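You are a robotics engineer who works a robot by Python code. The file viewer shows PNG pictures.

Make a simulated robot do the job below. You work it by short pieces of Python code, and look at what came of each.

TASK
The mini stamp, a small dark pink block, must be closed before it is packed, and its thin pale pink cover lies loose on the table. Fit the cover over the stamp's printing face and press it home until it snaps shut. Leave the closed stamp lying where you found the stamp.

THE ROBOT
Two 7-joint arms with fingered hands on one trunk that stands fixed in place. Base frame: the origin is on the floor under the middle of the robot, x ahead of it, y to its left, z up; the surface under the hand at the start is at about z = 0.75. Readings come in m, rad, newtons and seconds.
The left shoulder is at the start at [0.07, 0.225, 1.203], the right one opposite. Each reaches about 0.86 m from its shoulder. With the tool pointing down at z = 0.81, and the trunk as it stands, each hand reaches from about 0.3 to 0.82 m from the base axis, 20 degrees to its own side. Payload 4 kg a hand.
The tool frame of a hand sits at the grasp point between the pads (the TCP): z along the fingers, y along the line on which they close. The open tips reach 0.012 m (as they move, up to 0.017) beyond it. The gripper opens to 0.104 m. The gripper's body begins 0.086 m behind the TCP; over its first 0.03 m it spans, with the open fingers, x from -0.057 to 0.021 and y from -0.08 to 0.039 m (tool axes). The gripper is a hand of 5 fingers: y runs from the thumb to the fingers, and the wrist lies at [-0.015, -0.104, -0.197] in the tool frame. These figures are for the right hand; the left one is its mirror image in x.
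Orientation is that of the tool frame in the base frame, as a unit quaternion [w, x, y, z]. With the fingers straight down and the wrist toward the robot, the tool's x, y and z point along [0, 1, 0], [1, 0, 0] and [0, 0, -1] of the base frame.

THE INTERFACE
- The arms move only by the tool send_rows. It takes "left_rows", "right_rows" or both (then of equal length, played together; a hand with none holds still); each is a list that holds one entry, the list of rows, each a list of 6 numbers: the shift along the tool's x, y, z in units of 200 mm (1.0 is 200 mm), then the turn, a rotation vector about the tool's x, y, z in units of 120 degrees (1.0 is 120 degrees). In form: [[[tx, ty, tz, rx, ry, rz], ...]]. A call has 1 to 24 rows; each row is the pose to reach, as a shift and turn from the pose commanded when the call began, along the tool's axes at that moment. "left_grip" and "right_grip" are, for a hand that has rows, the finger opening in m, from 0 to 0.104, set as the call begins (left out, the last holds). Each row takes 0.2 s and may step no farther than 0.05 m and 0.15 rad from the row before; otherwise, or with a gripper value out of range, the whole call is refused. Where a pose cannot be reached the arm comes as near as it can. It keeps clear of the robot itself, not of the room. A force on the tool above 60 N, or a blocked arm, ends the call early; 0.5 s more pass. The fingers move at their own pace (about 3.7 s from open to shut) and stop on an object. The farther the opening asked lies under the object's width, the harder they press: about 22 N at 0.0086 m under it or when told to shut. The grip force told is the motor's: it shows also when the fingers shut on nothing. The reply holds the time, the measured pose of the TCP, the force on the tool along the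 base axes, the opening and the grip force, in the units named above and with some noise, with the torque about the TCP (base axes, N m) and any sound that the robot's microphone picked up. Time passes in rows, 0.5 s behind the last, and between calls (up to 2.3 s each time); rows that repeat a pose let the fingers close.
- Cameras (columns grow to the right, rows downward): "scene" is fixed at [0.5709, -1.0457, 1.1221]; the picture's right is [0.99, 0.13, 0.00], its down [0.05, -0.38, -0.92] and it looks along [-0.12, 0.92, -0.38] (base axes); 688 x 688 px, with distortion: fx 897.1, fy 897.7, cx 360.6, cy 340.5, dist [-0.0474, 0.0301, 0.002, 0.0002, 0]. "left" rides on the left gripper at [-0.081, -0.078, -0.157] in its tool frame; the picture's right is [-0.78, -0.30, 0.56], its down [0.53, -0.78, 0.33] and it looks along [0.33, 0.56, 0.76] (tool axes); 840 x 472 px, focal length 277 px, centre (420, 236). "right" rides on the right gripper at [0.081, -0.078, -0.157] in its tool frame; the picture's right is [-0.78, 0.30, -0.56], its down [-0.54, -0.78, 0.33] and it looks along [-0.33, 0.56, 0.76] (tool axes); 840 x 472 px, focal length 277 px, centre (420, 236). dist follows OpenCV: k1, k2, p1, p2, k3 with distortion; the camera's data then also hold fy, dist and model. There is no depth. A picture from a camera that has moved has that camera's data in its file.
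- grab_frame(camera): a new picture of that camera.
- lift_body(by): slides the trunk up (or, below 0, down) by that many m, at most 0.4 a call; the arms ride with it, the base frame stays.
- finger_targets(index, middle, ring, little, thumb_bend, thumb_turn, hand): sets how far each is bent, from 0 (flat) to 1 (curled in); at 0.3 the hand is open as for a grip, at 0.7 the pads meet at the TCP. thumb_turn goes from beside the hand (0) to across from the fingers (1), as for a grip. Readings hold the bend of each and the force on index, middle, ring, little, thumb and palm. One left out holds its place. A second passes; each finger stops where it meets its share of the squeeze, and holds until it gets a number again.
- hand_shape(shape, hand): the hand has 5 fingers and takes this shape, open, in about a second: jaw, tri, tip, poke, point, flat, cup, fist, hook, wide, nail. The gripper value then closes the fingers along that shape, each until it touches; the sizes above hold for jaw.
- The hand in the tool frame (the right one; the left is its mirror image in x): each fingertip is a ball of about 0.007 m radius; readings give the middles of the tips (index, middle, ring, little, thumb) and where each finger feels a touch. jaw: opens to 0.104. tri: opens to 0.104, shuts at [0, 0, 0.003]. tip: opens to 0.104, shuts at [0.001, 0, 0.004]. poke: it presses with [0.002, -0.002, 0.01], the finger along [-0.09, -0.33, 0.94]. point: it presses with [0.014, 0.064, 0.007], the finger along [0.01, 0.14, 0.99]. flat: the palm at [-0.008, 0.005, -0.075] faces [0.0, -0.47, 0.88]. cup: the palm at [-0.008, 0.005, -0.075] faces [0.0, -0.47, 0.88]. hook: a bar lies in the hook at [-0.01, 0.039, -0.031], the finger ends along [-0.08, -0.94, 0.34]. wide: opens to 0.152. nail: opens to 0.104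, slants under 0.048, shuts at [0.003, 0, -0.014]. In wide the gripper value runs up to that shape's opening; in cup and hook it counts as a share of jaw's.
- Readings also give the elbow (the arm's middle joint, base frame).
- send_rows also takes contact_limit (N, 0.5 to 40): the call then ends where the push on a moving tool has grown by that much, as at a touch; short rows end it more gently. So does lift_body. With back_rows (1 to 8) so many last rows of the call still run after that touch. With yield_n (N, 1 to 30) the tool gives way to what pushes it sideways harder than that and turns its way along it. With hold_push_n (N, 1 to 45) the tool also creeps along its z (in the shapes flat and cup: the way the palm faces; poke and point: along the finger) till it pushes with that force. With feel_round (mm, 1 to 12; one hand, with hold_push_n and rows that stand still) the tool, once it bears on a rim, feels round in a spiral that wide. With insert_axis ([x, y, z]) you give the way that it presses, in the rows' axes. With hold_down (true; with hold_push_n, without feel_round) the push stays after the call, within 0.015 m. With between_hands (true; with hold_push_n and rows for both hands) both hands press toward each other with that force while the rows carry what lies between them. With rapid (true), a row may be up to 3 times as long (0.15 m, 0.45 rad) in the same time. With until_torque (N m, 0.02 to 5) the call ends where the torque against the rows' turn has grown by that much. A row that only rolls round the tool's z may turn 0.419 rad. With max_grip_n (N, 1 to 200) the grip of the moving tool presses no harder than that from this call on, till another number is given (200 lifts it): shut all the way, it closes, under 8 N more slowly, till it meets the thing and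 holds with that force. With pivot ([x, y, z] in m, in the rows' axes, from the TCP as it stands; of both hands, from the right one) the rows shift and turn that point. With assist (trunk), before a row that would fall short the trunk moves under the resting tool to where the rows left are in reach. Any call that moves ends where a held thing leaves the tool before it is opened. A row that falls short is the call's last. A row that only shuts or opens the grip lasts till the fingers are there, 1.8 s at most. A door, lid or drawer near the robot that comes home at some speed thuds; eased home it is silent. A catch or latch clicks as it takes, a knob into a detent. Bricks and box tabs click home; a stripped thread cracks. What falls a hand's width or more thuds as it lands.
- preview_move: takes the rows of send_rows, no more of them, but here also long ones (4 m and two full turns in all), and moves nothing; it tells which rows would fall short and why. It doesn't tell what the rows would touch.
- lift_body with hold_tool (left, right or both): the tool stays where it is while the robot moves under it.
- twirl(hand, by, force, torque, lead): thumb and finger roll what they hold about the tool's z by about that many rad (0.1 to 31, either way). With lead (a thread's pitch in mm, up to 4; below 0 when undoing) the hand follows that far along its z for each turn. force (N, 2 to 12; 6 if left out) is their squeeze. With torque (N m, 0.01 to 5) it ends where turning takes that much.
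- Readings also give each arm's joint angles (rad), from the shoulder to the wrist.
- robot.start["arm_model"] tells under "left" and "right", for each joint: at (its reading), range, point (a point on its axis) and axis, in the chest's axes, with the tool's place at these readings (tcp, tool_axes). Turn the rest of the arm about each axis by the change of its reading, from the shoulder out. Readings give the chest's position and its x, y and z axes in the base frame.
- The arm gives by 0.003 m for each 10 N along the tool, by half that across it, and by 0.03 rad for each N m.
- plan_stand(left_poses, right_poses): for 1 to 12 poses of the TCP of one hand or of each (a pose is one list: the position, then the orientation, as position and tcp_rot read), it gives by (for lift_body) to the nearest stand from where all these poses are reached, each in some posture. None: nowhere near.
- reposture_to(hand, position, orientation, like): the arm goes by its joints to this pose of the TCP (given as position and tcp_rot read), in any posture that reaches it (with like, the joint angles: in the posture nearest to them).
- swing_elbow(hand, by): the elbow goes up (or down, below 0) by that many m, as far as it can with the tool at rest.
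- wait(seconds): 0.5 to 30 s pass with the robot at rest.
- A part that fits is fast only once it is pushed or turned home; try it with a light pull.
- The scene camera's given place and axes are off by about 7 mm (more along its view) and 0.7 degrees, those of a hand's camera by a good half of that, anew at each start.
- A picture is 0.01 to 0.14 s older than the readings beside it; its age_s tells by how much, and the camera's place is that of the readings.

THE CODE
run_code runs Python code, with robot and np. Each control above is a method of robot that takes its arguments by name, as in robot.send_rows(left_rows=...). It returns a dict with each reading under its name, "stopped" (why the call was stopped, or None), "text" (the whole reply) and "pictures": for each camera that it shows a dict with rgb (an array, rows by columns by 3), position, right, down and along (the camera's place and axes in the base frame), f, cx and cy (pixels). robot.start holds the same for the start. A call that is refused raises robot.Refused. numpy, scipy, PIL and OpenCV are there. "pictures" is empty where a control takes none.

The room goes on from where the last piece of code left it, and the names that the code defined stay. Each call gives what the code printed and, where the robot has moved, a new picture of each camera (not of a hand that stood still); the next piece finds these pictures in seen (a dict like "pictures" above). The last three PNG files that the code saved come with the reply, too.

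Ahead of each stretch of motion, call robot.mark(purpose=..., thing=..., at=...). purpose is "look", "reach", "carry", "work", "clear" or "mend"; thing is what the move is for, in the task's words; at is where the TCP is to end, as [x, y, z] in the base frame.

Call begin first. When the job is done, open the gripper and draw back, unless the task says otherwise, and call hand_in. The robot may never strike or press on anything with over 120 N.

Request:
begin()

```text
The code runs in /workdir/runs/start0.
clock: 0.0
left_position: [0.4995, -0.0938, 0.9604]
left_tcp_rot: [0.0, 0.707, 0.708, 0.0]
left_ft_force: [-0.2, 0.2, -0.8]
left_ft_torque: [-0.01, 0.01, 0.0]
left_gripper_width: 0.1034
left_gripper_force: 0.1
left_shape: jaw
left_bend: [0.3, 0.3, 0.3, 0.3, 0.3, 0.97]
left_finger forces: [0.0, 0.0, 0.2, 0.0, 0.1, 0.0]
left_fingertips: [[-0.0062, 0.0583, 0.0024], [0.0109, 0.0596, 0.0044], [0.0287, 0.06, -0.0003], [0.0431, 0.0577, -0.0192], [-0.0003, -0.0597, 0.0012]]
left_joint angles: [1.012, -0.009, -1.152, 1.723, 0.346, -1.868, 1.232]
left_elbow: [0.3539, 0.2048, 1.0338]
right_position: [0.3819, -0.4638, 1.0297]
right_tcp_rot: [0.0, 0.707, 0.707, -0.001]
right_ft_force: [0.1, -0.2, -0.1]
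right_ft_torque: [0.0, 0.01, 0.01]
right_gripper_width: 0.1037
right_gripper_force: 0.0
right_shape: jaw
right_bend: [0.3, 0.3, 0.3, 0.3, 0.3, 0.97]
right_finger forces: [0.0, 0.0, 0.1, 0.0, 0.0, 0.0]
right_fingertips: [[0.0059, 0.0573, 0.0034], [-0.0108, 0.0594, 0.0037], [-0.0281, 0.0595, 0.0003], [-0.0434, 0.0571, -0.0191], [0.0003, -0.0586, 0.0023]]
right_joint angles: [-0.033, 2.555, -0.756, 2.192, 0.925, 0.148, 1.306]
right_elbow: [0.0944, -0.4216, 1.4697]
trunk travel left (down, up): [-0.698, 0.242]
chest position: [0.0, -0.001, 1.2041]
chest axes: [[1.0, 0.0002, -0.0002], [-0.0002, 1.0, 0.0002], [0.0002, -0.0002, 1.0]]
at 0 s; pictures: scene, right, left
```

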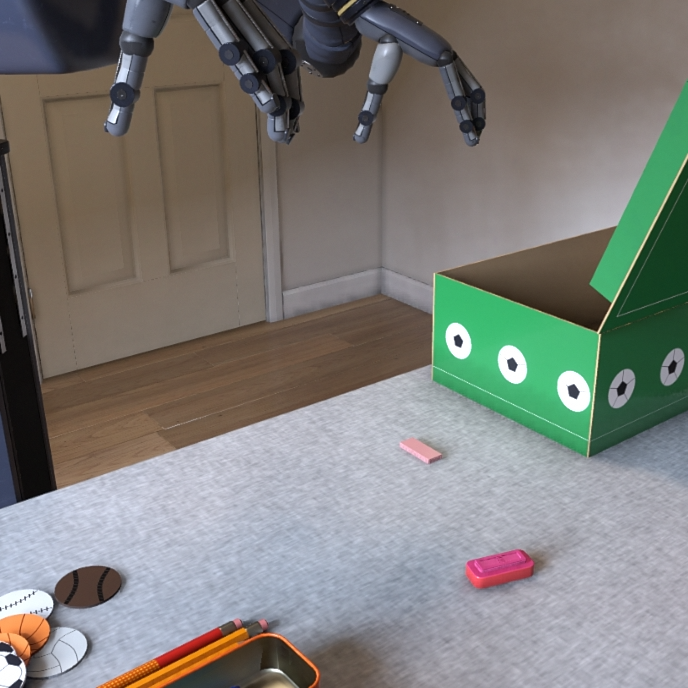

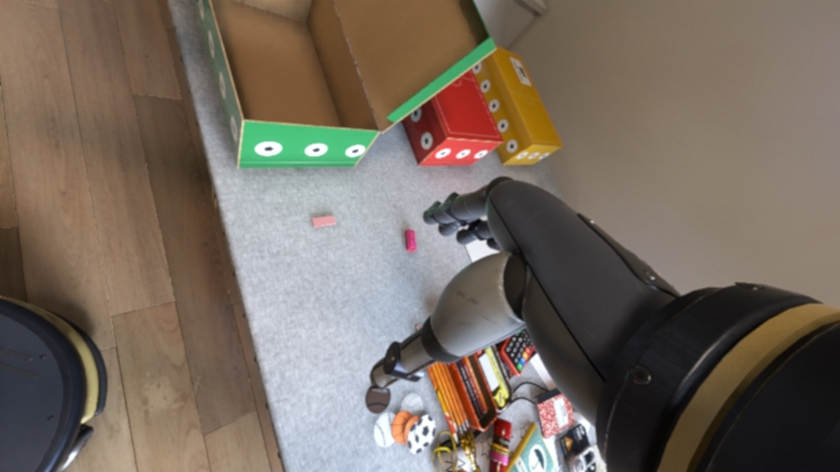

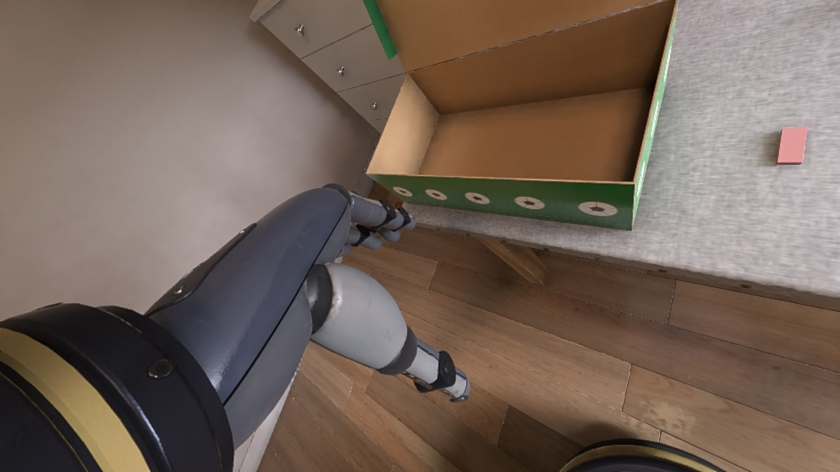

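```python
import numpy as np, cv2
from PIL import Image
S=robot.start
print(S.keys())
for k,p in S['pictures'].items():
    print(k,{a:(b if a!='rgb' else b.shape) for a,b in p.items()})
def crop(p,x0,y0,x1,y1,s,name):
    im=Image.fromarray(np.asarray(p['rgb']).astype(np.uint8)).crop((x0,y0,x1,y1)).resize(((x1-x0)*s,(y1-y0)*s),Image.BICUBIC); im.save(name)
P=S['pictures']
crop(P['scene'],450,525,550,605,10,'a.png')
crop(P['scene'],385,420,465,480,12,'b.png')
crop(P['left'],760,110,830,180,12,'c.png')
print(S['arm_model'])
```

```text
dict_keys(['stopped', 'text', 'clock', 'left_position', 'left_tcp_rot', 'left_ft_force', 'left_ft_torque', 'left_gripper_width', 'left_gripper_force', 'left_shape', 'left_bend', 'left_finger forces', 'left_fingertips', 'left_joint angles', 'left_elbow', 'right_position', 'right_tcp_rot', 'right_ft_force', 'right_ft_torque', 'right_gripper_width', 'right_gripper_force', 'right_shape', 'right_bend', 'right_finger forces', 'right_fingertips', 'right_joint angles', 'right_elbow', 'trunk travel left (down, up)', 'chest position', 'chest axes', 'pictures', 'arm_model'])
scene {'position': array([ 0.5709, -1.0457,  1.1221]), 'right': array([0.9911, 0.1329, 0.    ]), 'down': array([ 0.0508, -0.3789, -0.9241]), 'along': array([-0.1228,  0.9159, -0.3823]), 'f': 897.1, 'cx': 360.6, 'cy': 340.5, 'fy': 897.7, 'dist': array([-0.0474,  0.0301,  0.002 ,  0.0002,  0.    ]), 'model': 'radial', 'age_s': 0.039, 'rgb': (688, 688, 3)}
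right {'position': array([ 0.3045, -0.3833,  1.1858]), 'right': array([ 0.2981, -0.7759,  0.556 ]), 'down': array([-0.777 , -0.5355, -0.3308]), 'along': array([ 0.5545, -0.3333, -0.7625]), 'f': 276.6, 'cx': 420.0, 'cy': 236.0, 'age_s': 0.05, 'rgb': (472, 840, 3)}
left {'position': array([ 0.4226, -0.1736,  1.1178]), 'right': array([-0.2969, -0.7757, -0.5569]), 'down': array([-0.7768,  0.5354, -0.3315]), 'along': array([ 0.5554,  0.3342, -0.7615]), 'f': 276.6, 'cx': 420.0, 'cy': 236.0, 'age_s': 0.039, 'rgb': (472, 840, 3)}
{'left': {'at': [1.01177, -0.00785, -1.15209, 1.72299, 0.34558, -1.86733, 1.2315], 'range': [[-1.15192, 2.96706], [-0.40143, 2.56563], [-2.56563, 2.56563], [0.03491, 2.51327], [-2.86234, 2.86234], [-2.00713, 2.00713], [-3.00197, 3.00197]], 'point': [[0.0698, 0.1552, 0.0], [0.0698, 0.2252, 0.0], [0.1538, 0.2244, -0.0525], [0.3538, 0.2043, -0.1679], [0.379, 0.1119, -0.1352], [0.3955, -0.0781, -0.0456], [0.4286, -0.0781, -0.0895]], 'axis': [[0.0, -1.0, 0.0002], [0.5302, 0.0002, 0.8479], [-0.8479, 0.008, 0.5302], [-0.4871, -0.4068, -0.7728], [-0.0785, 0.9017, -0.4251], [-0.7529, -0.3331, -0.5675], [-0.6019, 0.0, 0.7986]], 'slides': [False, False, False, False, False, False, False], 'tcp': [0.5, -0.0932, -0.2428], 'tool_axes': [[-0.0003, 1.0, -0.0002], [1.0, 0.0003, 0.0001], [0.0001, -0.0002, -1.0]]}, 'right': {'at': [-0.03386, 2.55429, -0.75643, 2.19161, 0.9259, 0.14818, 1.30568], 'range': [[-1.15192, 2.96706], [-0.40143, 2.56563], [-2.56563, 2.56563], [0.03491, 2.51327], [-2.86234, 2.86234], [-2.00713, 2.00713], [-3.00197, 3.00197]], 'point': [[0.0698, -0.1548, 0.0001], [0.0698, -0.2248, 0.0001], [0.0726, -0.2796, 0.0825], [0.0934, -0.419, 0.2666], [0.1581, -0.4488, 0.1948], [0.2771, -0.4788, 0.0234], [0.3102, -0.4788, -0.0205]], 'axis': [[0.0, -1.0, 0.0002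], [-0.9994, 0.0, 0.0337], [0.0281, -0.5539, 0.8321], [0.6995, 0.6055, 0.3795], [0.5645, -0.1425, -0.813], [0.7707, -0.2617, 0.581], [0.602, 0.0, -0.7985]], 'slides': [False, False, False, False, False, False, False], 'tcp': [0.3816, -0.4638, -0.1738], 'tool_axes': [[-0.0002, 1.0, -0.0002], [1.0, 0.0002, 0.0002], [0.0002, -0.0002, -1.0]]}}
at 0 s; pictures: a.png, b.png, c.png
```

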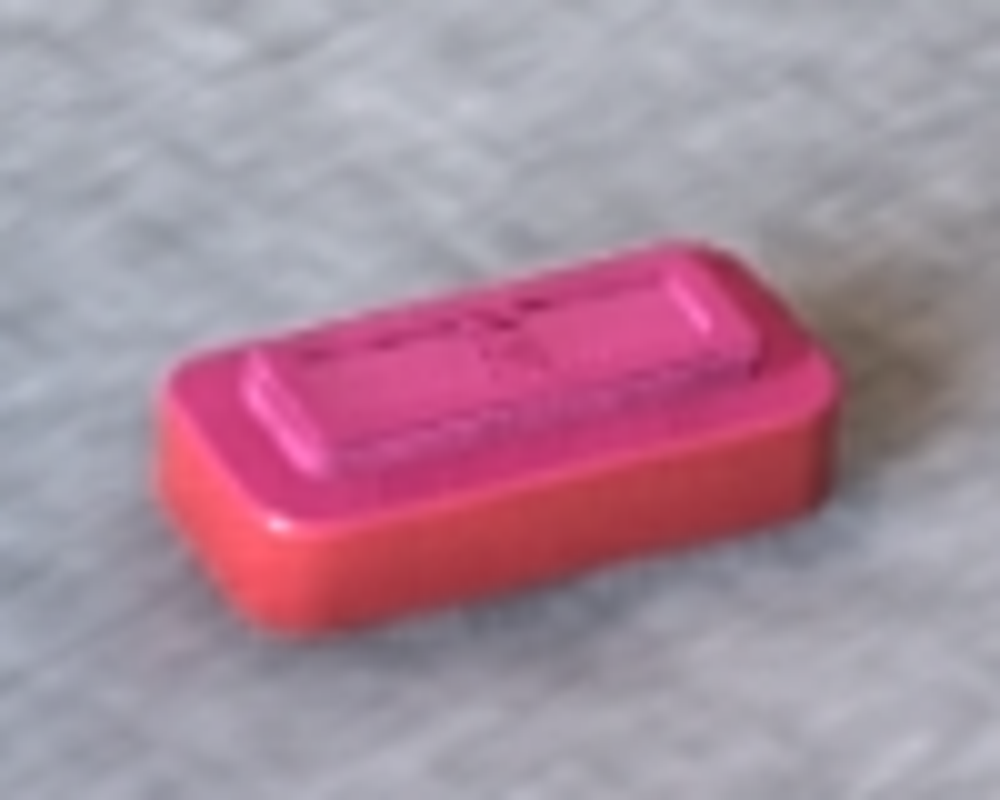

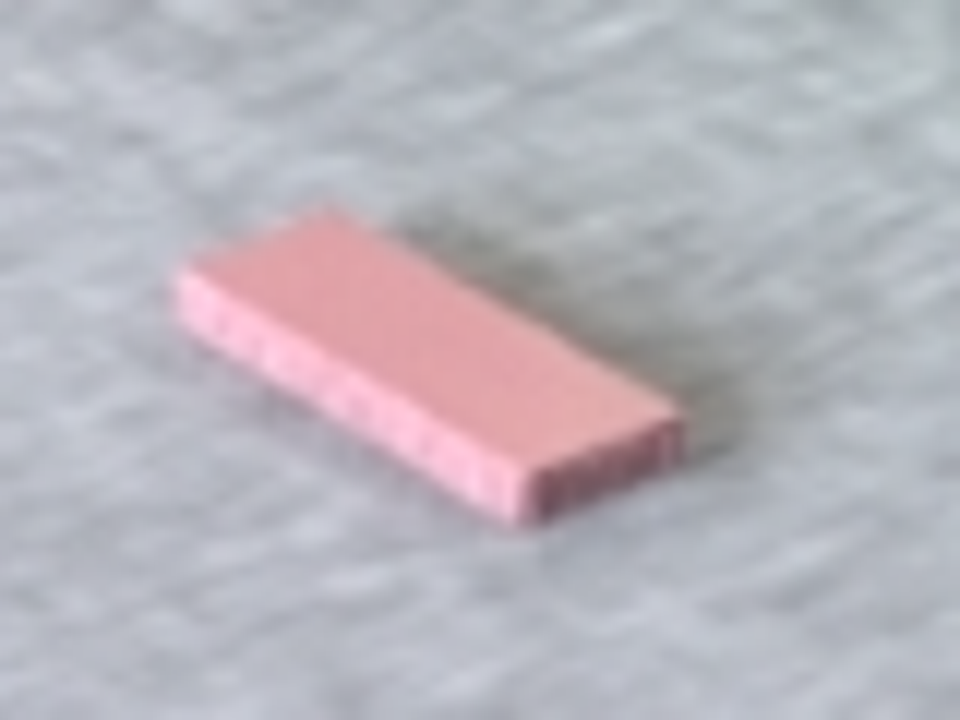

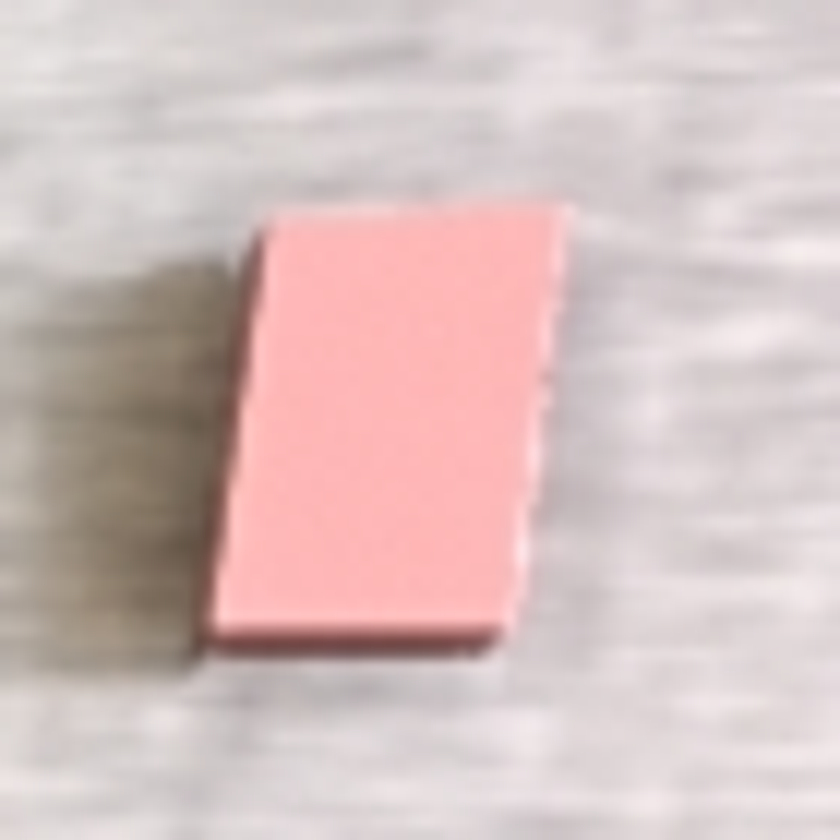

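```python
from scipy.spatial.transform import Rotation as Rot
from scipy.optimize import least_squares
def getpic(cam):
    r=robot.grab_frame(camera=cam)
    return r['pictures'][cam]
def avg(cam,n=8):
    ps=[getpic(cam) for _ in range(n)]
    p=dict(ps[-1]); p['rgb']=np.mean([q['rgb'].astype(float) for q in ps],0)
    for k in ['position','right','down','along']: p[k]=np.mean([q[k] for q in ps],0)
    return p
def camR(p):
    M=np.array([p['right'],p['down'],p['along']],float)
    U,_,V=np.linalg.svd(M); return U@V
def proj(p,X):
    X=np.atleast_2d(X); c=(X-p['position'])@camR(p).T
    x=c[:,0]/c[:,2]; y=c[:,1]/c[:,2]
    if 'dist' in p:
        k1,k2,p1,p2,k3=p['dist']; r2=x*x+y*y; g=1+k1*r2+k2*r2*r2+k3*r2**3
        x,y=x*g+2*p1*x*y+p2*(r2+2*x*x), y*g+p1*(r2+2*y*y)+2*p2*x*y
    return np.c_[p['f']*x+p['cx'],p.get('fy',p['f'])*y+p['cy']]
def ray(p,u,v):
    K=np.array([[p['f'],0,p['cx']],[0,p.get('fy',p['f']),p['cy']],[0,0,1]])
    xy=cv2.undistortPoints(np.array([[[u,v]]],float),K,np.array(p.get('dist',np.zeros(5)),float))[0,0]
    d=camR(p).T@np.array([xy[0],xy[1],1]); return d/np.linalg.norm(d)
def onz(p,u,v,z):
    d=ray(p,u,v); return p['position']+d*(z-p['position'][2])/d[2]
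def tri(obs):
    A=np.zeros((3,3));b=np.zeros(3)
    for p,u,v in obs:
        d=ray(p,u,v);M=np.eye(3)-np.outer(d,d);A+=M;b+=M@p['position']
    X=np.linalg.solve(A,b)
    return X,[np.round(proj(p,X)[0]-[u,v],1) for p,u,v in obs]
A0={c:avg(c) for c in ['scene','left','right']}
np.set_printoptions(precision=4,suppress=True)
crop(A0['scene'],450,525,550,605,10,'a.png')
crop(A0['right'],300,200,430,265,8,'b.png')
crop(A0['scene'],385,420,465,480,12,'c.png')
print(robot.grab_frame(camera='scene').get('clock'))
sc=A0['scene'];le=A0['left'];ri=A0['right']
print(tri([(sc,385+430/12-.5,420+338/12-.5),(le,760+390/12-.5,110+420/12-.5),(ri,323.5,220.5)]))
print(tri([(sc,450+50-.5,525+37-.5),(ri,410,240)]))
for z in [0.75,0.755]:
    print([onz(sc,385+u/12-.5,420+v/12-.5,z) for u,v in [(178,270),(330,203),(685,410),(530,478)]])
    print([onz(le,760+u/12-.5,110+v/12-.5,z) for u,v in [(212,630),(272,218),(570,203),(512,625)]])
```

```text
None
(array([ 0.5304, -0.399 ,  0.7593]), [array([-3.9,  0.4]), array([-4.2, -0.4]), array([ 0.9, -0.3])])
(array([ 0.5941, -0.5513,  0.7624]), [array([-3.8,  2.1]), array([ 0.4, -1.4])])
[array([ 0.5141, -0.3739,  0.75  ]), array([ 0.524 , -0.3626,  0.75  ]), array([ 0.5508, -0.3891,  0.75  ]), array([ 0.5408, -0.3999,  0.75  ])]
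[array([ 0.523 , -0.3878,  0.75  ]), array([ 0.5499, -0.4144,  0.75  ]), array([ 0.5394, -0.425 ,  0.75  ]), array([ 0.5129, -0.3985,  0.75  ])]
[array([ 0.5149, -0.383 ,  0.755 ]), array([ 0.5247, -0.3718,  0.755 ]), array([ 0.5511, -0.398 ,  0.755 ]), array([ 0.5412, -0.4086,  0.755 ])]
[array([ 0.5216, -0.3849,  0.755 ]), array([ 0.5481, -0.4112,  0.755 ]), array([ 0.5378, -0.4215,  0.755 ]), array([ 0.5117, -0.3954,  0.755 ])]
at 0 s; pictures: a.png, b.png, c.png
```

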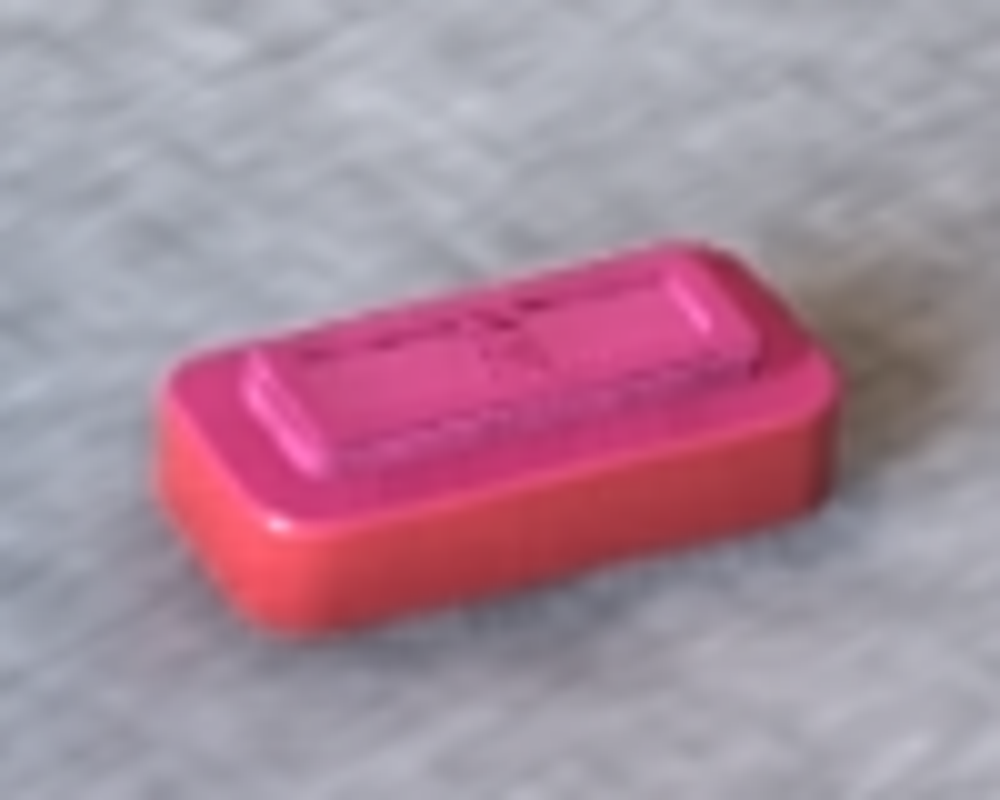

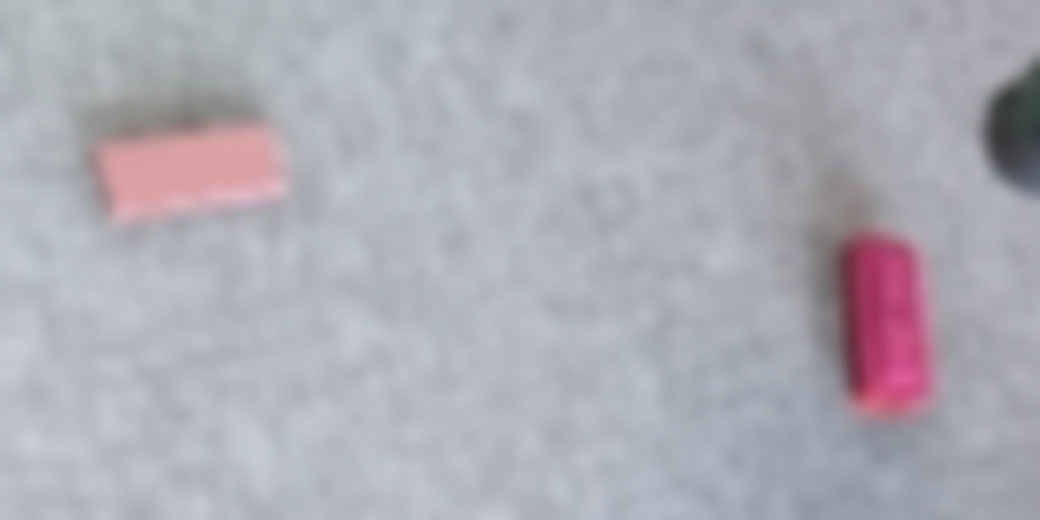

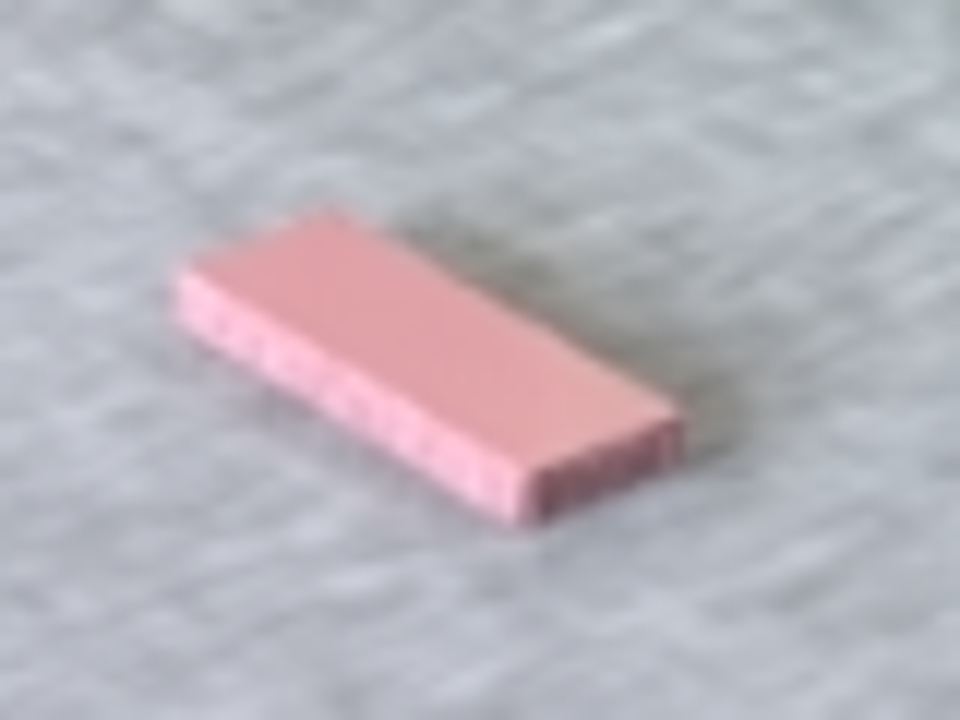

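```python
for z in [0.762,0.767]:
    pts=[onz(sc,450+u/10-.5,525+v/10-.5,z) for u,v in [(255,350),(680,260),(760,340),(335,447)]]
    print(pts, [ (np.linalg.norm(pts[(i+1)%4]-pts[i]), np.degrees(np.arctan2(*(pts[(i+1)%4]-pts[i])[[1,0]]))) for i in range(4)])
print('box',tri([(sc,433,380),(ri,238,167),(le,632,229)]),tri([(sc,435,274),(ri,243,120),(le,636,183)]),tri([(sc,589,456),(ri,355,166)]),tri([(sc,600,333),(ri,381,131)]))
def Rdown(yaw):
    a=np.radians(yaw); y=np.array([np.cos(a),np.sin(a),0]); z=np.array([0,0,-1.]); return np.c_[np.cross(y,z),y,z]
def quat(R): q=Rot.from_matrix(R).as_quat(); return [q[3],q[0],q[1],q[2]]
def qR(q): return Rot.from_quat([q[1],q[2],q[3],q[0]]).as_matrix()
cmdP=np.array(S['right_position'],float); cmdR=qR(S['right_tcp_rot'])
def row(P,R,P0=None,R0=None):
    P0=cmdP if P0 is None else P0; R0=cmdR if R0 is None else R0
    return list(R0.T@(np.array(P)-P0)/0.2)+list(Rot.from_matrix(R0.T@R).as_rotvec()/np.radians(120))
for ys in [(45,-57),(45,123),(-45,33)]:
    rows=[row([0.53,-0.40,0.80],Rdown(ys[0])),row([0.53,-0.40,0.745],Rdown(ys[0])),row([0.53,-0.40,0.79],Rdown(ys[0])),row([0.594,-0.551,0.79],Rdown(ys[1])),row([0.594,-0.551,0.755],Rdown(ys[1]))]
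    print(ys,robot.preview_move(right_rows=[rows])['text'])
```

```text
[array([ 0.5805, -0.5481,  0.762 ]), array([ 0.6087, -0.5344,  0.762 ]), array([ 0.6138, -0.5427,  0.762 ]), array([ 0.5859, -0.5579,  0.762 ])] [(np.float64(0.031351805409706106), np.float64(25.9592090659745)), (np.float64(0.009714771063200704), np.float64(-58.75539864374176)), (np.float64(0.03176591933505642), np.float64(-151.36098587796562)), (np.float64(0.011170563346552939), np.float64(118.60432891664017))]
[array([ 0.5804, -0.555 ,  0.767 ]), array([ 0.6082, -0.5415,  0.767 ]), array([ 0.6132, -0.5497,  0.767 ]), array([ 0.5857, -0.5647,  0.767 ])] [(np.float64(0.03091648459035449), np.float64(25.95920906597465)), (np.float64(0.009579881156741408), np.float64(-58.755398643741486)), (np.float64(0.0313248485306263), np.float64(-151.3609858779654)), (np.float64(0.01101545971774776), np.float64(118.60432891664061))]
box (array([ 0.5324, -0.2565,  0.7548]), [array([-3.4,  0.3]), array([1. , 0.4]), array([-3.2, -1.3])]) (array([ 0.5317, -0.2567,  0.8627]), [array([-2.8,  0.1]), array([1. , 0.9]), array([-3.9, -1.4])]) (array([ 0.6688, -0.391 ,  0.7561]), [array([-2.1,  1.6]), array([ 0.4, -1.1])]) (array([ 0.6676, -0.3924,  0.8652]), [array([-0.8,  0.8]), array([ 0.2, -0.5])])
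(45, -57) right hand would fall short: row 1, 2, 3, 4, 5 (row 1: joint 1 at its end (1 is at the shoulder); short by 0.022 m and 0.07 rad; another posture of the arm reaches the last pose; with assist the robot looks for a place from which the rows are in reach)
right fingertips at the last pose, as now bent (base frame): [[0.631, -0.596, 0.751], [0.617, -0.606, 0.75], [0.603, -0.616, 0.754], [0.589, -0.622, 0.773], [0.562, -0.501, 0.752]]
(45, 123) right hand would fall short: row 1, 2, 3, 4, 5 (row 1: joint 1 at its end (1 is at the shoulder); short by 0.022 m and 0.07 rad; no clear posture reaches the last pose from here; with assist the robot looks for a place from which the rows are in reach)
right fingertips at the last pose, as now bent (base frame): [[0.558, -0.505, 0.751], [0.571, -0.495, 0.75], [0.586, -0.486, 0.754], [0.599, -0.48, 0.773], [0.626, -0.6, 0.752]]
(-45, 33) right hand would fall short: row 1, 2, 3, 4, 5 (row 1: joint 1, 2 at its end (1 is at the shoulder); short by 0.017 m and 0.052 rad; the last pose is in reach with the trunk moved by -0.05 m; with assist the robot looks for a place from which the rows are in reach)
right fingertips at the last pose, as now bent (base frame): [[0.64, -0.514, 0.751], [0.65, -0.528, 0.75], [0.659, -0.542, 0.754], [0.665, -0.556, 0.773], [0.545, -0.583, 0.752]]
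at 0 s; pictures: scene
```

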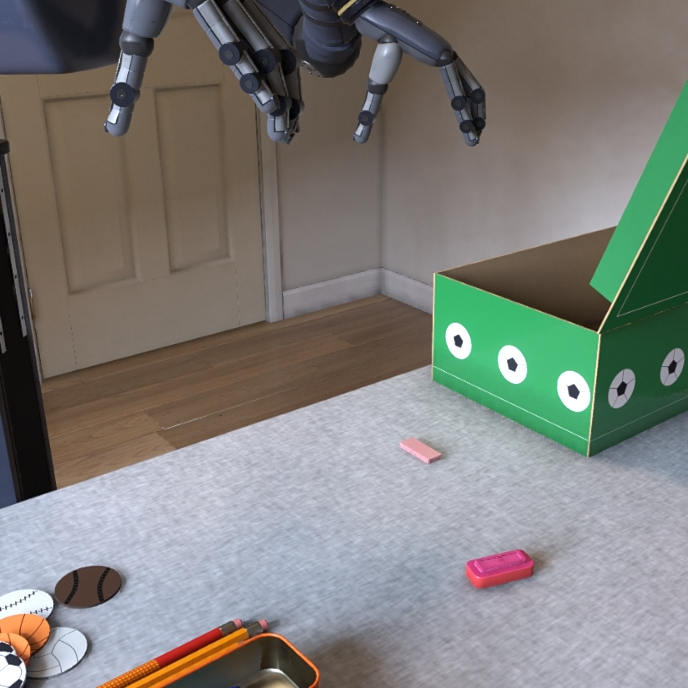

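```python
AM=S['arm_model']
chest=np.array(S['chest position'])
def fk(q,side='right',ch=None):
    m=AM[side]; R=np.eye(3); t=np.zeros(3); pts=[]
    for i in range(7):
        p=np.array(m['point'][i]); a=np.array(m['axis'][i]); a=a/np.linalg.norm(a)
        pts.append(R@p+t)
        Ri=Rot.from_rotvec(a*(q[i]-m['at'][i])).as_matrix()
        t=R@(p-Ri@p)+t; R=R@Ri
    c=chest if ch is None else ch
    return R@np.array(m['tcp'])+t+c, R@np.array(m['tool_axes']).T, np.array(pts)+c
def ik(P,R,q0,side='right',w=0.003,qref=None,ch=None):
    rg=np.array(AM[side]['range']); mid=rg.mean(1); half=(rg[:,1]-rg[:,0])/2
    def f(q):
        p,r,_=fk(q,side,ch); return np.r_[(p-P)*3,Rot.from_matrix(R.T@r).as_rotvec(),w*(((q-mid)/half)**3 if qref is None else q-qref)]
    s=least_squares(f,np.clip(q0,rg[:,0]+1e-3,rg[:,1]-1e-3),bounds=(rg[:,0],rg[:,1]))
    return s.x,np.linalg.norm(s.fun[:6]),np.min(half-abs(s.x-mid))
rng=np.random.default_rng(0); rg=np.array(AM['right']['range'])
q_now=np.array(S['right_joint angles'])
for P_,yaw in [([0.53,-0.40,0.765],45),([0.594,-0.551,0.775],-62),([0.53,-0.40,0.765],-45),([0.594,-0.551,0.775],28),([0.594,-0.551,0.775],118)]:
    sols=[]
    for k in range(25):
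        q,e,mg=ik(np.array(P_),Rdown(yaw),rng.uniform(rg[:,0],rg[:,1]))
        if e<2e-3 and not any(np.linalg.norm(q-s[0])<0.3 for s in sols): sols.append((q,mg))
    print(P_,yaw)
    for q,mg in sols: print('  ',q,round(mg,2),'elbow',fk(q)[2][3])
```

```text
[0.53, -0.4, 0.765] 45
   [ 0.8703  1.1323 -1.3436  1.3099 -1.1448  0.6344  2.1317] 0.87 elbow [ 0.1933 -0.5163  1.1061]
   [ 1.1753 -0.1074  1.7974  1.3101 -0.6902 -1.5831 -2.1864] 0.29 elbow [ 0.3728 -0.2099  1.0729]
   [1.4216 0.0027 2.1823 1.3101 2.1099 1.3657 0.7685] 0.38 elbow [ 0.3944 -0.2432  1.1439]
   [ 0.3598  0.9088 -0.4265  1.3099  1.4781 -0.9933 -0.9274] 1.01 elbow [ 0.1607 -0.4811  1.0148]
[0.594, -0.551, 0.775] -62
   [ 0.7784  0.8912 -0.9461  1.0775  0.5151 -1.1304  1.3957] 0.88 elbow [ 0.2327 -0.4723  1.0559]
   [ 1.1854  0.952  -1.7175  1.0777 -2.3123  0.9629 -1.5037] 0.55 elbow [ 0.261  -0.4831  1.1236]
   [ 0.6419  0.8001 -0.6193  1.0775  0.3495 -1.1875  1.2607] 0.82 elbow [ 0.2255 -0.4545  1.0233]
   [ 1.5831  0.1787  2.5656  1.0776  0.3113  0.1279 -2.433 ] 0.0 elbow [ 0.3928 -0.2953  1.1915]
[0.53, -0.4, 0.765] -45
   [ 1.5794 -0.316   2.4075  1.6653 -0.378  -0.3913 -1.5696] 0.09 elbow [ 0.3878 -0.1361  1.1921]
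   [ 1.0871  1.0409 -1.6909  1.6653 -2.6188  1.1418 -1.2973] 0.24 elbow [ 0.2315 -0.5005  1.1167]
   [ 0.5691  0.972  -0.973   1.6651  0.3683 -1.2718  1.5545] 0.74 elbow [ 0.1869 -0.4891  1.0422]
   [ 1.4857 -0.3997  2.2566  1.6654  2.613   0.4484  1.8567] 0.0 elbow [ 0.3777 -0.1117  1.1653]
   [ 0.1985  0.0957  0.2463  1.6655  2.8623  1.3204 -2.6133] 0.0 elbow [ 0.1536 -0.2623  0.8865]
[0.594, -0.551, 0.775] 28
   [ 0.964   0.8903 -1.1666  0.502  -1.0132  0.9049  1.8677] 0.47 elbow [ 0.2566 -0.4708  1.0843]
   [ 1.3375  0.8191 -2.5328  0.502  -2.8544 -0.8076 -1.6092] 0.01 elbow [ 0.2934 -0.4591  1.1343]
   [ 0.7827  0.7431 -0.2366  0.5021  1.3145 -1.1067 -1.2378] 0.47 elbow [ 0.2572 -0.4457  1.0435]
   [1.2099 0.4436 1.9933 0.5023 2.2026 1.2006 1.3762] 0.47 elbow [ 0.3384 -0.384   1.0942]
[0.594, -0.551, 0.775] 118
at 0 s; pictures: none, as the robot has not moved
```

```python
pre=np.array([0.527,-0.402,0.82])
for name,q0 in [('A',[0.8703,1.1323,-1.3436,1.3099,-1.1448,0.6344,2.1317]),('B',[0.3598,0.9088,-0.4265,1.3099,1.4781,-0.9933,-0.9274])]:
    q1,e,mg=ik(pre,Rdown(45),np.array(q0),qref=np.array(q0))
    print(name,q1,e,mg)
    for s in np.linspace(0,1,9):
        p,r,pts=fk(q_now+(q1-q_now)*s); print('  ',p,'z',r[:,2],'y',r[:,1],'cam',p+r@[0.081,-0.078,-0.157])
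    q=q1
    for s in np.linspace(0,1,9):
        q,e,mg=ik(np.array([0.53,-0.40,0.79])*(1-s)+s*np.array([0.594,-0.551,0.79]),Rdown(45-107*s),q,qref=q,w=0.01); print('     ',q,round(e,4),round(mg,2))
```

```text
A [ 0.9547  1.2249 -1.3378  1.4379 -1.2077  0.7025  2.2565] 6.5337926402189195e-06 0.7454978721478502
   [ 0.3817 -0.4647  1.0307] z [ 0.0009 -0.0011 -1.    ] y [1.     0.0011 0.0009] cam [ 0.3035 -0.3836  1.1875]
   [ 0.394  -0.4816  1.0283] z [ 0.1017  0.07   -0.9924] y [0.9924 0.0628 0.1061] cam [ 0.295  -0.4168  1.181 ]
   [ 0.4021 -0.4914  1.0133] z [ 0.1621  0.1354 -0.9774] y [0.975  0.1307 0.1798] cam [ 0.2883 -0.4433  1.1618]
   [ 0.4102 -0.4926  0.9869] z [ 0.1835  0.1905 -0.9644] y [0.9522 0.2092 0.2225] cam [ 0.2874 -0.4611  1.1325]
   [ 0.4215 -0.4846  0.952 ] z [ 0.1705  0.2275 -0.9587] y [0.924  0.301  0.2357] cam [ 0.2949 -0.4688  1.0971]
   [ 0.4377 -0.4686  0.9132] z [ 0.1311  0.2366 -0.9627] y [0.8874 0.405  0.2204] cam [ 0.3121 -0.4658  1.0599]
   [ 0.4601 -0.4473  0.875 ] z [ 0.0779  0.2067 -0.9753] y [0.8384 0.5158 0.1762] cam [ 0.3387 -0.4526  1.0252]
   [ 0.4895 -0.4239  0.8423] z [ 0.0277  0.1288 -0.9913] y [0.7764 0.6218 0.1025] cam [ 0.3735 -0.4301  0.9966]
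   [ 0.527 -0.402  0.82 ] z [ 0.  0. -1.] y [0.7071 0.7071 0.    ] cam [ 0.4146 -0.3999  0.977 ]
      [ 0.9077  1.1725 -1.3397  1.3696 -1.1816  0.664   2.1962] 0.0 0.81
      [ 0.9308  1.2035 -1.3928  1.4035 -1.3317  0.5359  2.5217] 0.0002 0.48
      [ 0.9475  1.2189 -1.4266  1.429  -1.6086  0.4632  2.9661] 0.0003 0.04
      [ 1.6955  1.0473 -2.5656  1.3617 -1.0569  0.0877  3.002 ] 0.0516 0.0
      [ 1.6377  1.0061 -2.5656  1.2335 -0.8463  0.081   3.002 ] 0.1315 0.0
      [ 1.5642  0.9586 -2.5656  1.0954 -0.6269  0.0766  3.002 ] 0.2105 0.0
      [ 1.4803  0.9161 -2.5656  0.9638 -0.405   0.0623  3.002 ] 0.2911 0.0
      [ 1.6683  0.8833 -2.5656  1.2543  1.0001 -0.6183  1.8156] 0.0008 0.0
      [ 1.6112  0.8233 -2.5195  1.1173  1.1713 -0.7327  1.844 ] 0.0001 0.05
B [ 0.3703  0.9983 -0.3963  1.438   1.497  -1.0559 -0.8188] 4.044869445517023e-06 0.951277595450255
   [ 0.3817 -0.4647  1.0307] z [ 0.0009 -0.0011 -1.    ] y [1.     0.0011 0.0009] cam [ 0.3035 -0.3836  1.1875]
   [ 0.4157 -0.498   1.0185] z [ 0.0854 -0.1007 -0.9912] y [0.9954 0.0524 0.0804] cam [ 0.3211 -0.4058  1.1594]
   [ 0.4428 -0.5257  1.0013] z [ 0.1271 -0.1824 -0.975 ] y [0.9897 0.0885 0.1125] cam [ 0.3403 -0.4247  1.13  ]
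   [ 0.4633 -0.5442  0.9773] z [ 0.1279 -0.2372 -0.963 ] y [0.9875 0.1211 0.1013] cam [ 0.3587 -0.4384  1.1004]
   [ 0.479  -0.5499  0.9467] z [ 0.0995 -0.2582 -0.961 ] y [0.9843 0.167  0.057 ] cam [ 0.3748 -0.4453  1.0712]
   [ 0.4919 -0.5394  0.9115] z [ 0.0582 -0.2433 -0.9682] y [ 0.9696  0.2445 -0.0031] cam [ 0.3879 -0.4443  1.0435]
   [ 0.5037 -0.5111  0.8756] z [ 0.0206 -0.194  -0.9808] y [ 0.929   0.3662 -0.053 ] cam [ 0.3981 -0.4355  1.0185]
   [ 0.5155 -0.4648  0.8435] z [-0.001  -0.1131 -0.9936] y [ 0.8464  0.529  -0.0611] cam [ 0.4065 -0.4201  0.9965]
   [ 0.527 -0.402  0.82 ] z [-0.  0. -1.] y [0.7071 0.7071 0.    ] cam [ 0.4146 -0.3999  0.977 ]
      [ 0.3672  0.9474 -0.4162  1.3696  1.4817 -1.0218 -0.8736] 0.0 0.99
      [ 0.3231  0.9669 -0.3904  1.4036  1.3633 -0.9187 -0.6108] 0.0001 1.09
      [ 0.2915  0.9671 -0.3614  1.4292  1.1885 -0.8606 -0.312 ] 0.0001 1.08
      [ 0.2744  0.941  -0.3208  1.4414  0.975  -0.8637 -0.0067] 0.0001 1.07
      [ 0.2792  0.8937 -0.2799  1.4351  0.7598 -0.9185  0.271 ] 0.0001 1.08
      [ 0.3104  0.8365 -0.252   1.4053  0.5664 -1.0027  0.5101] 0.0001 1.0
      [ 0.3668  0.7766 -0.2396  1.3467  0.3996 -1.0979  0.7157] 0.0001 0.91
      [ 0.446   0.7172 -0.2393  1.2535  0.2568 -1.1908  0.8965] 0.0001 0.82
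      [ 0.5479  0.6587 -0.2472  1.1174  0.134  -1.27    1.0615] 0.0001 0.74
at 0 s; pictures: none, as the robot has not moved
```

```python
def show(r,keys=('clock','right_position','right_tcp_rot','right_ft_force','right_ft_torque','right_gripper_width','right_gripper_force','right_bend','right_finger forces','right_fingertips','right_joint angles')):
    print('\n'.join(l for l in r['text'].split('\n') if not l.startswith('left_') and not l.startswith('chest axes')))
pre=np.array([0.527,-0.402,0.85])
qB,_,_=ik(pre,Rdown(45),np.array([0.3703,0.9983,-0.3963,1.438,1.497,-1.0559,-0.8188]),qref=np.array([0.3703,0.9983,-0.3963,1.438,1.497,-1.0559,-0.8188]))
robot.mark(purpose='reach',thing='pale pink cover',at=[0.53,-0.40,0.765])
r=robot.hand_shape(shape='nail',hand='right')
r=robot.reposture_to(hand='right',position=list(pre),orientation=quat(Rdown(45)),like=list(qB)); show(r)
cmdP=pre.copy(); cmdR=Rdown(45)
R1=r; A1={c:avg(c,6) for c in ['scene','left','right']}
```

```text
clock: 4.3
right_position: [0.5256, -0.4021, 0.8491]
right_tcp_rot: [0.002, 0.383, 0.924, -0.001]
right_ft_force: [-0.7, 0.6, -0.3]
right_ft_torque: [-0.02, 0.02, 0.03]
right_gripper_width: 0.1041
right_gripper_force: 0.0
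right_shape: nail
right_bend: [0.3, 0.93, 0.95, 0.96, 0.3, 0.97]
right_finger forces: [0.1, 0.0, 0.0, 0.0, 0.0, 0.0]
right_fingertips: [[0.0013, 0.0586, 0.0013], [-0.0094, -0.0037, -0.0472], [-0.0247, -0.0085, -0.0549], [-0.036, -0.0086, -0.0616], [0.0001, -0.06, 0.0028]]
right_joint angles: [0.387, 1.037, -0.37, 1.494, 1.504, -1.103, -0.768]
right_elbow: [0.1545, -0.5069, 1.0496]
trunk travel left (down, up): [-0.698, 0.242]
chest position: [-0.0002, -0.0011, 1.2038]
at 4 s; pictures: scene, right
```

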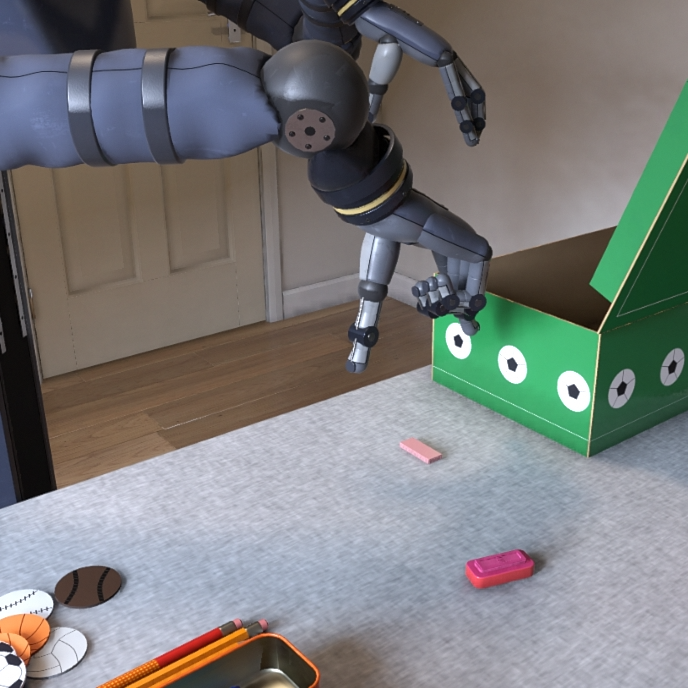

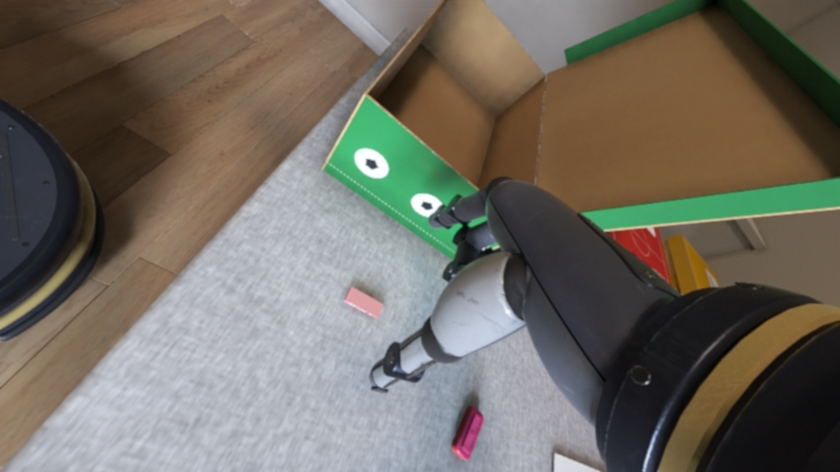

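```python
from PIL import ImageDraw
def tips(r,side='right'):
    return np.array(r[side+'_position'])+np.array(r[side+'_fingertips'])@qR(r[side+'_tcp_rot']).T
def view(p,box,s,name,pts=None,rad=None,lines=None):
    x0,y0,x1,y1=box
    im=Image.fromarray(np.clip(p['rgb'],0,255).astype(np.uint8)).crop(box).resize(((x1-x0)*s,(y1-y0)*s),Image.BICUBIC); d=ImageDraw.Draw(im)
    if pts is not None:
        for X,(u,v) in zip(np.atleast_2d(pts),proj(p,pts)):
            u=(u+.5-x0)*s; v=(v+.5-y0)*s; rr=3 if rad is None else rad*p['f']/((X-p['position'])@p['along'])*s
            d.ellipse((u-rr,v-rr,u+rr,v+rr),outline=(255,255,0))
    if lines is not None:
        for L in lines:
            uv=(proj(p,L)+.5-[x0,y0])*s; d.line([tuple(a) for a in uv],fill=(0,255,255))
    if name: im.save(name)
    return im
T=tips(R1)[[0,4]]
view(A1['scene'],(330,270,500,400),6,'a.png',T,0.007)
view(A1['right'],(330,180,500,410),5,'b.png',T,0.007)
view(A1['left'],(600,0,840,240),4,'c.png',T,0.007)
print(tri([(A1['scene'],385+430/12-.5,420+338/12-.5),(le,760+390/12-.5,110+420/12-.5),(ri,323.5,220.5),(A1['right'],364.5,301.5)]))
print(tri([(ri,323.5,220.5),(A1['right'],364.5,301.5)]))
```

```text
(array([ 0.5299, -0.399 ,  0.7589]), [array([-4.5,  0.7]), array([-3.7,  0.1]), array([0.6, 0. ]), array([ 1.8, -0.8])])
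(array([ 0.525 , -0.3985,  0.7662]), [array([0.2, 0.4]), array([ 0.2, -0.8])])
at 4 s; pictures: a.png, b.png, c.png
```

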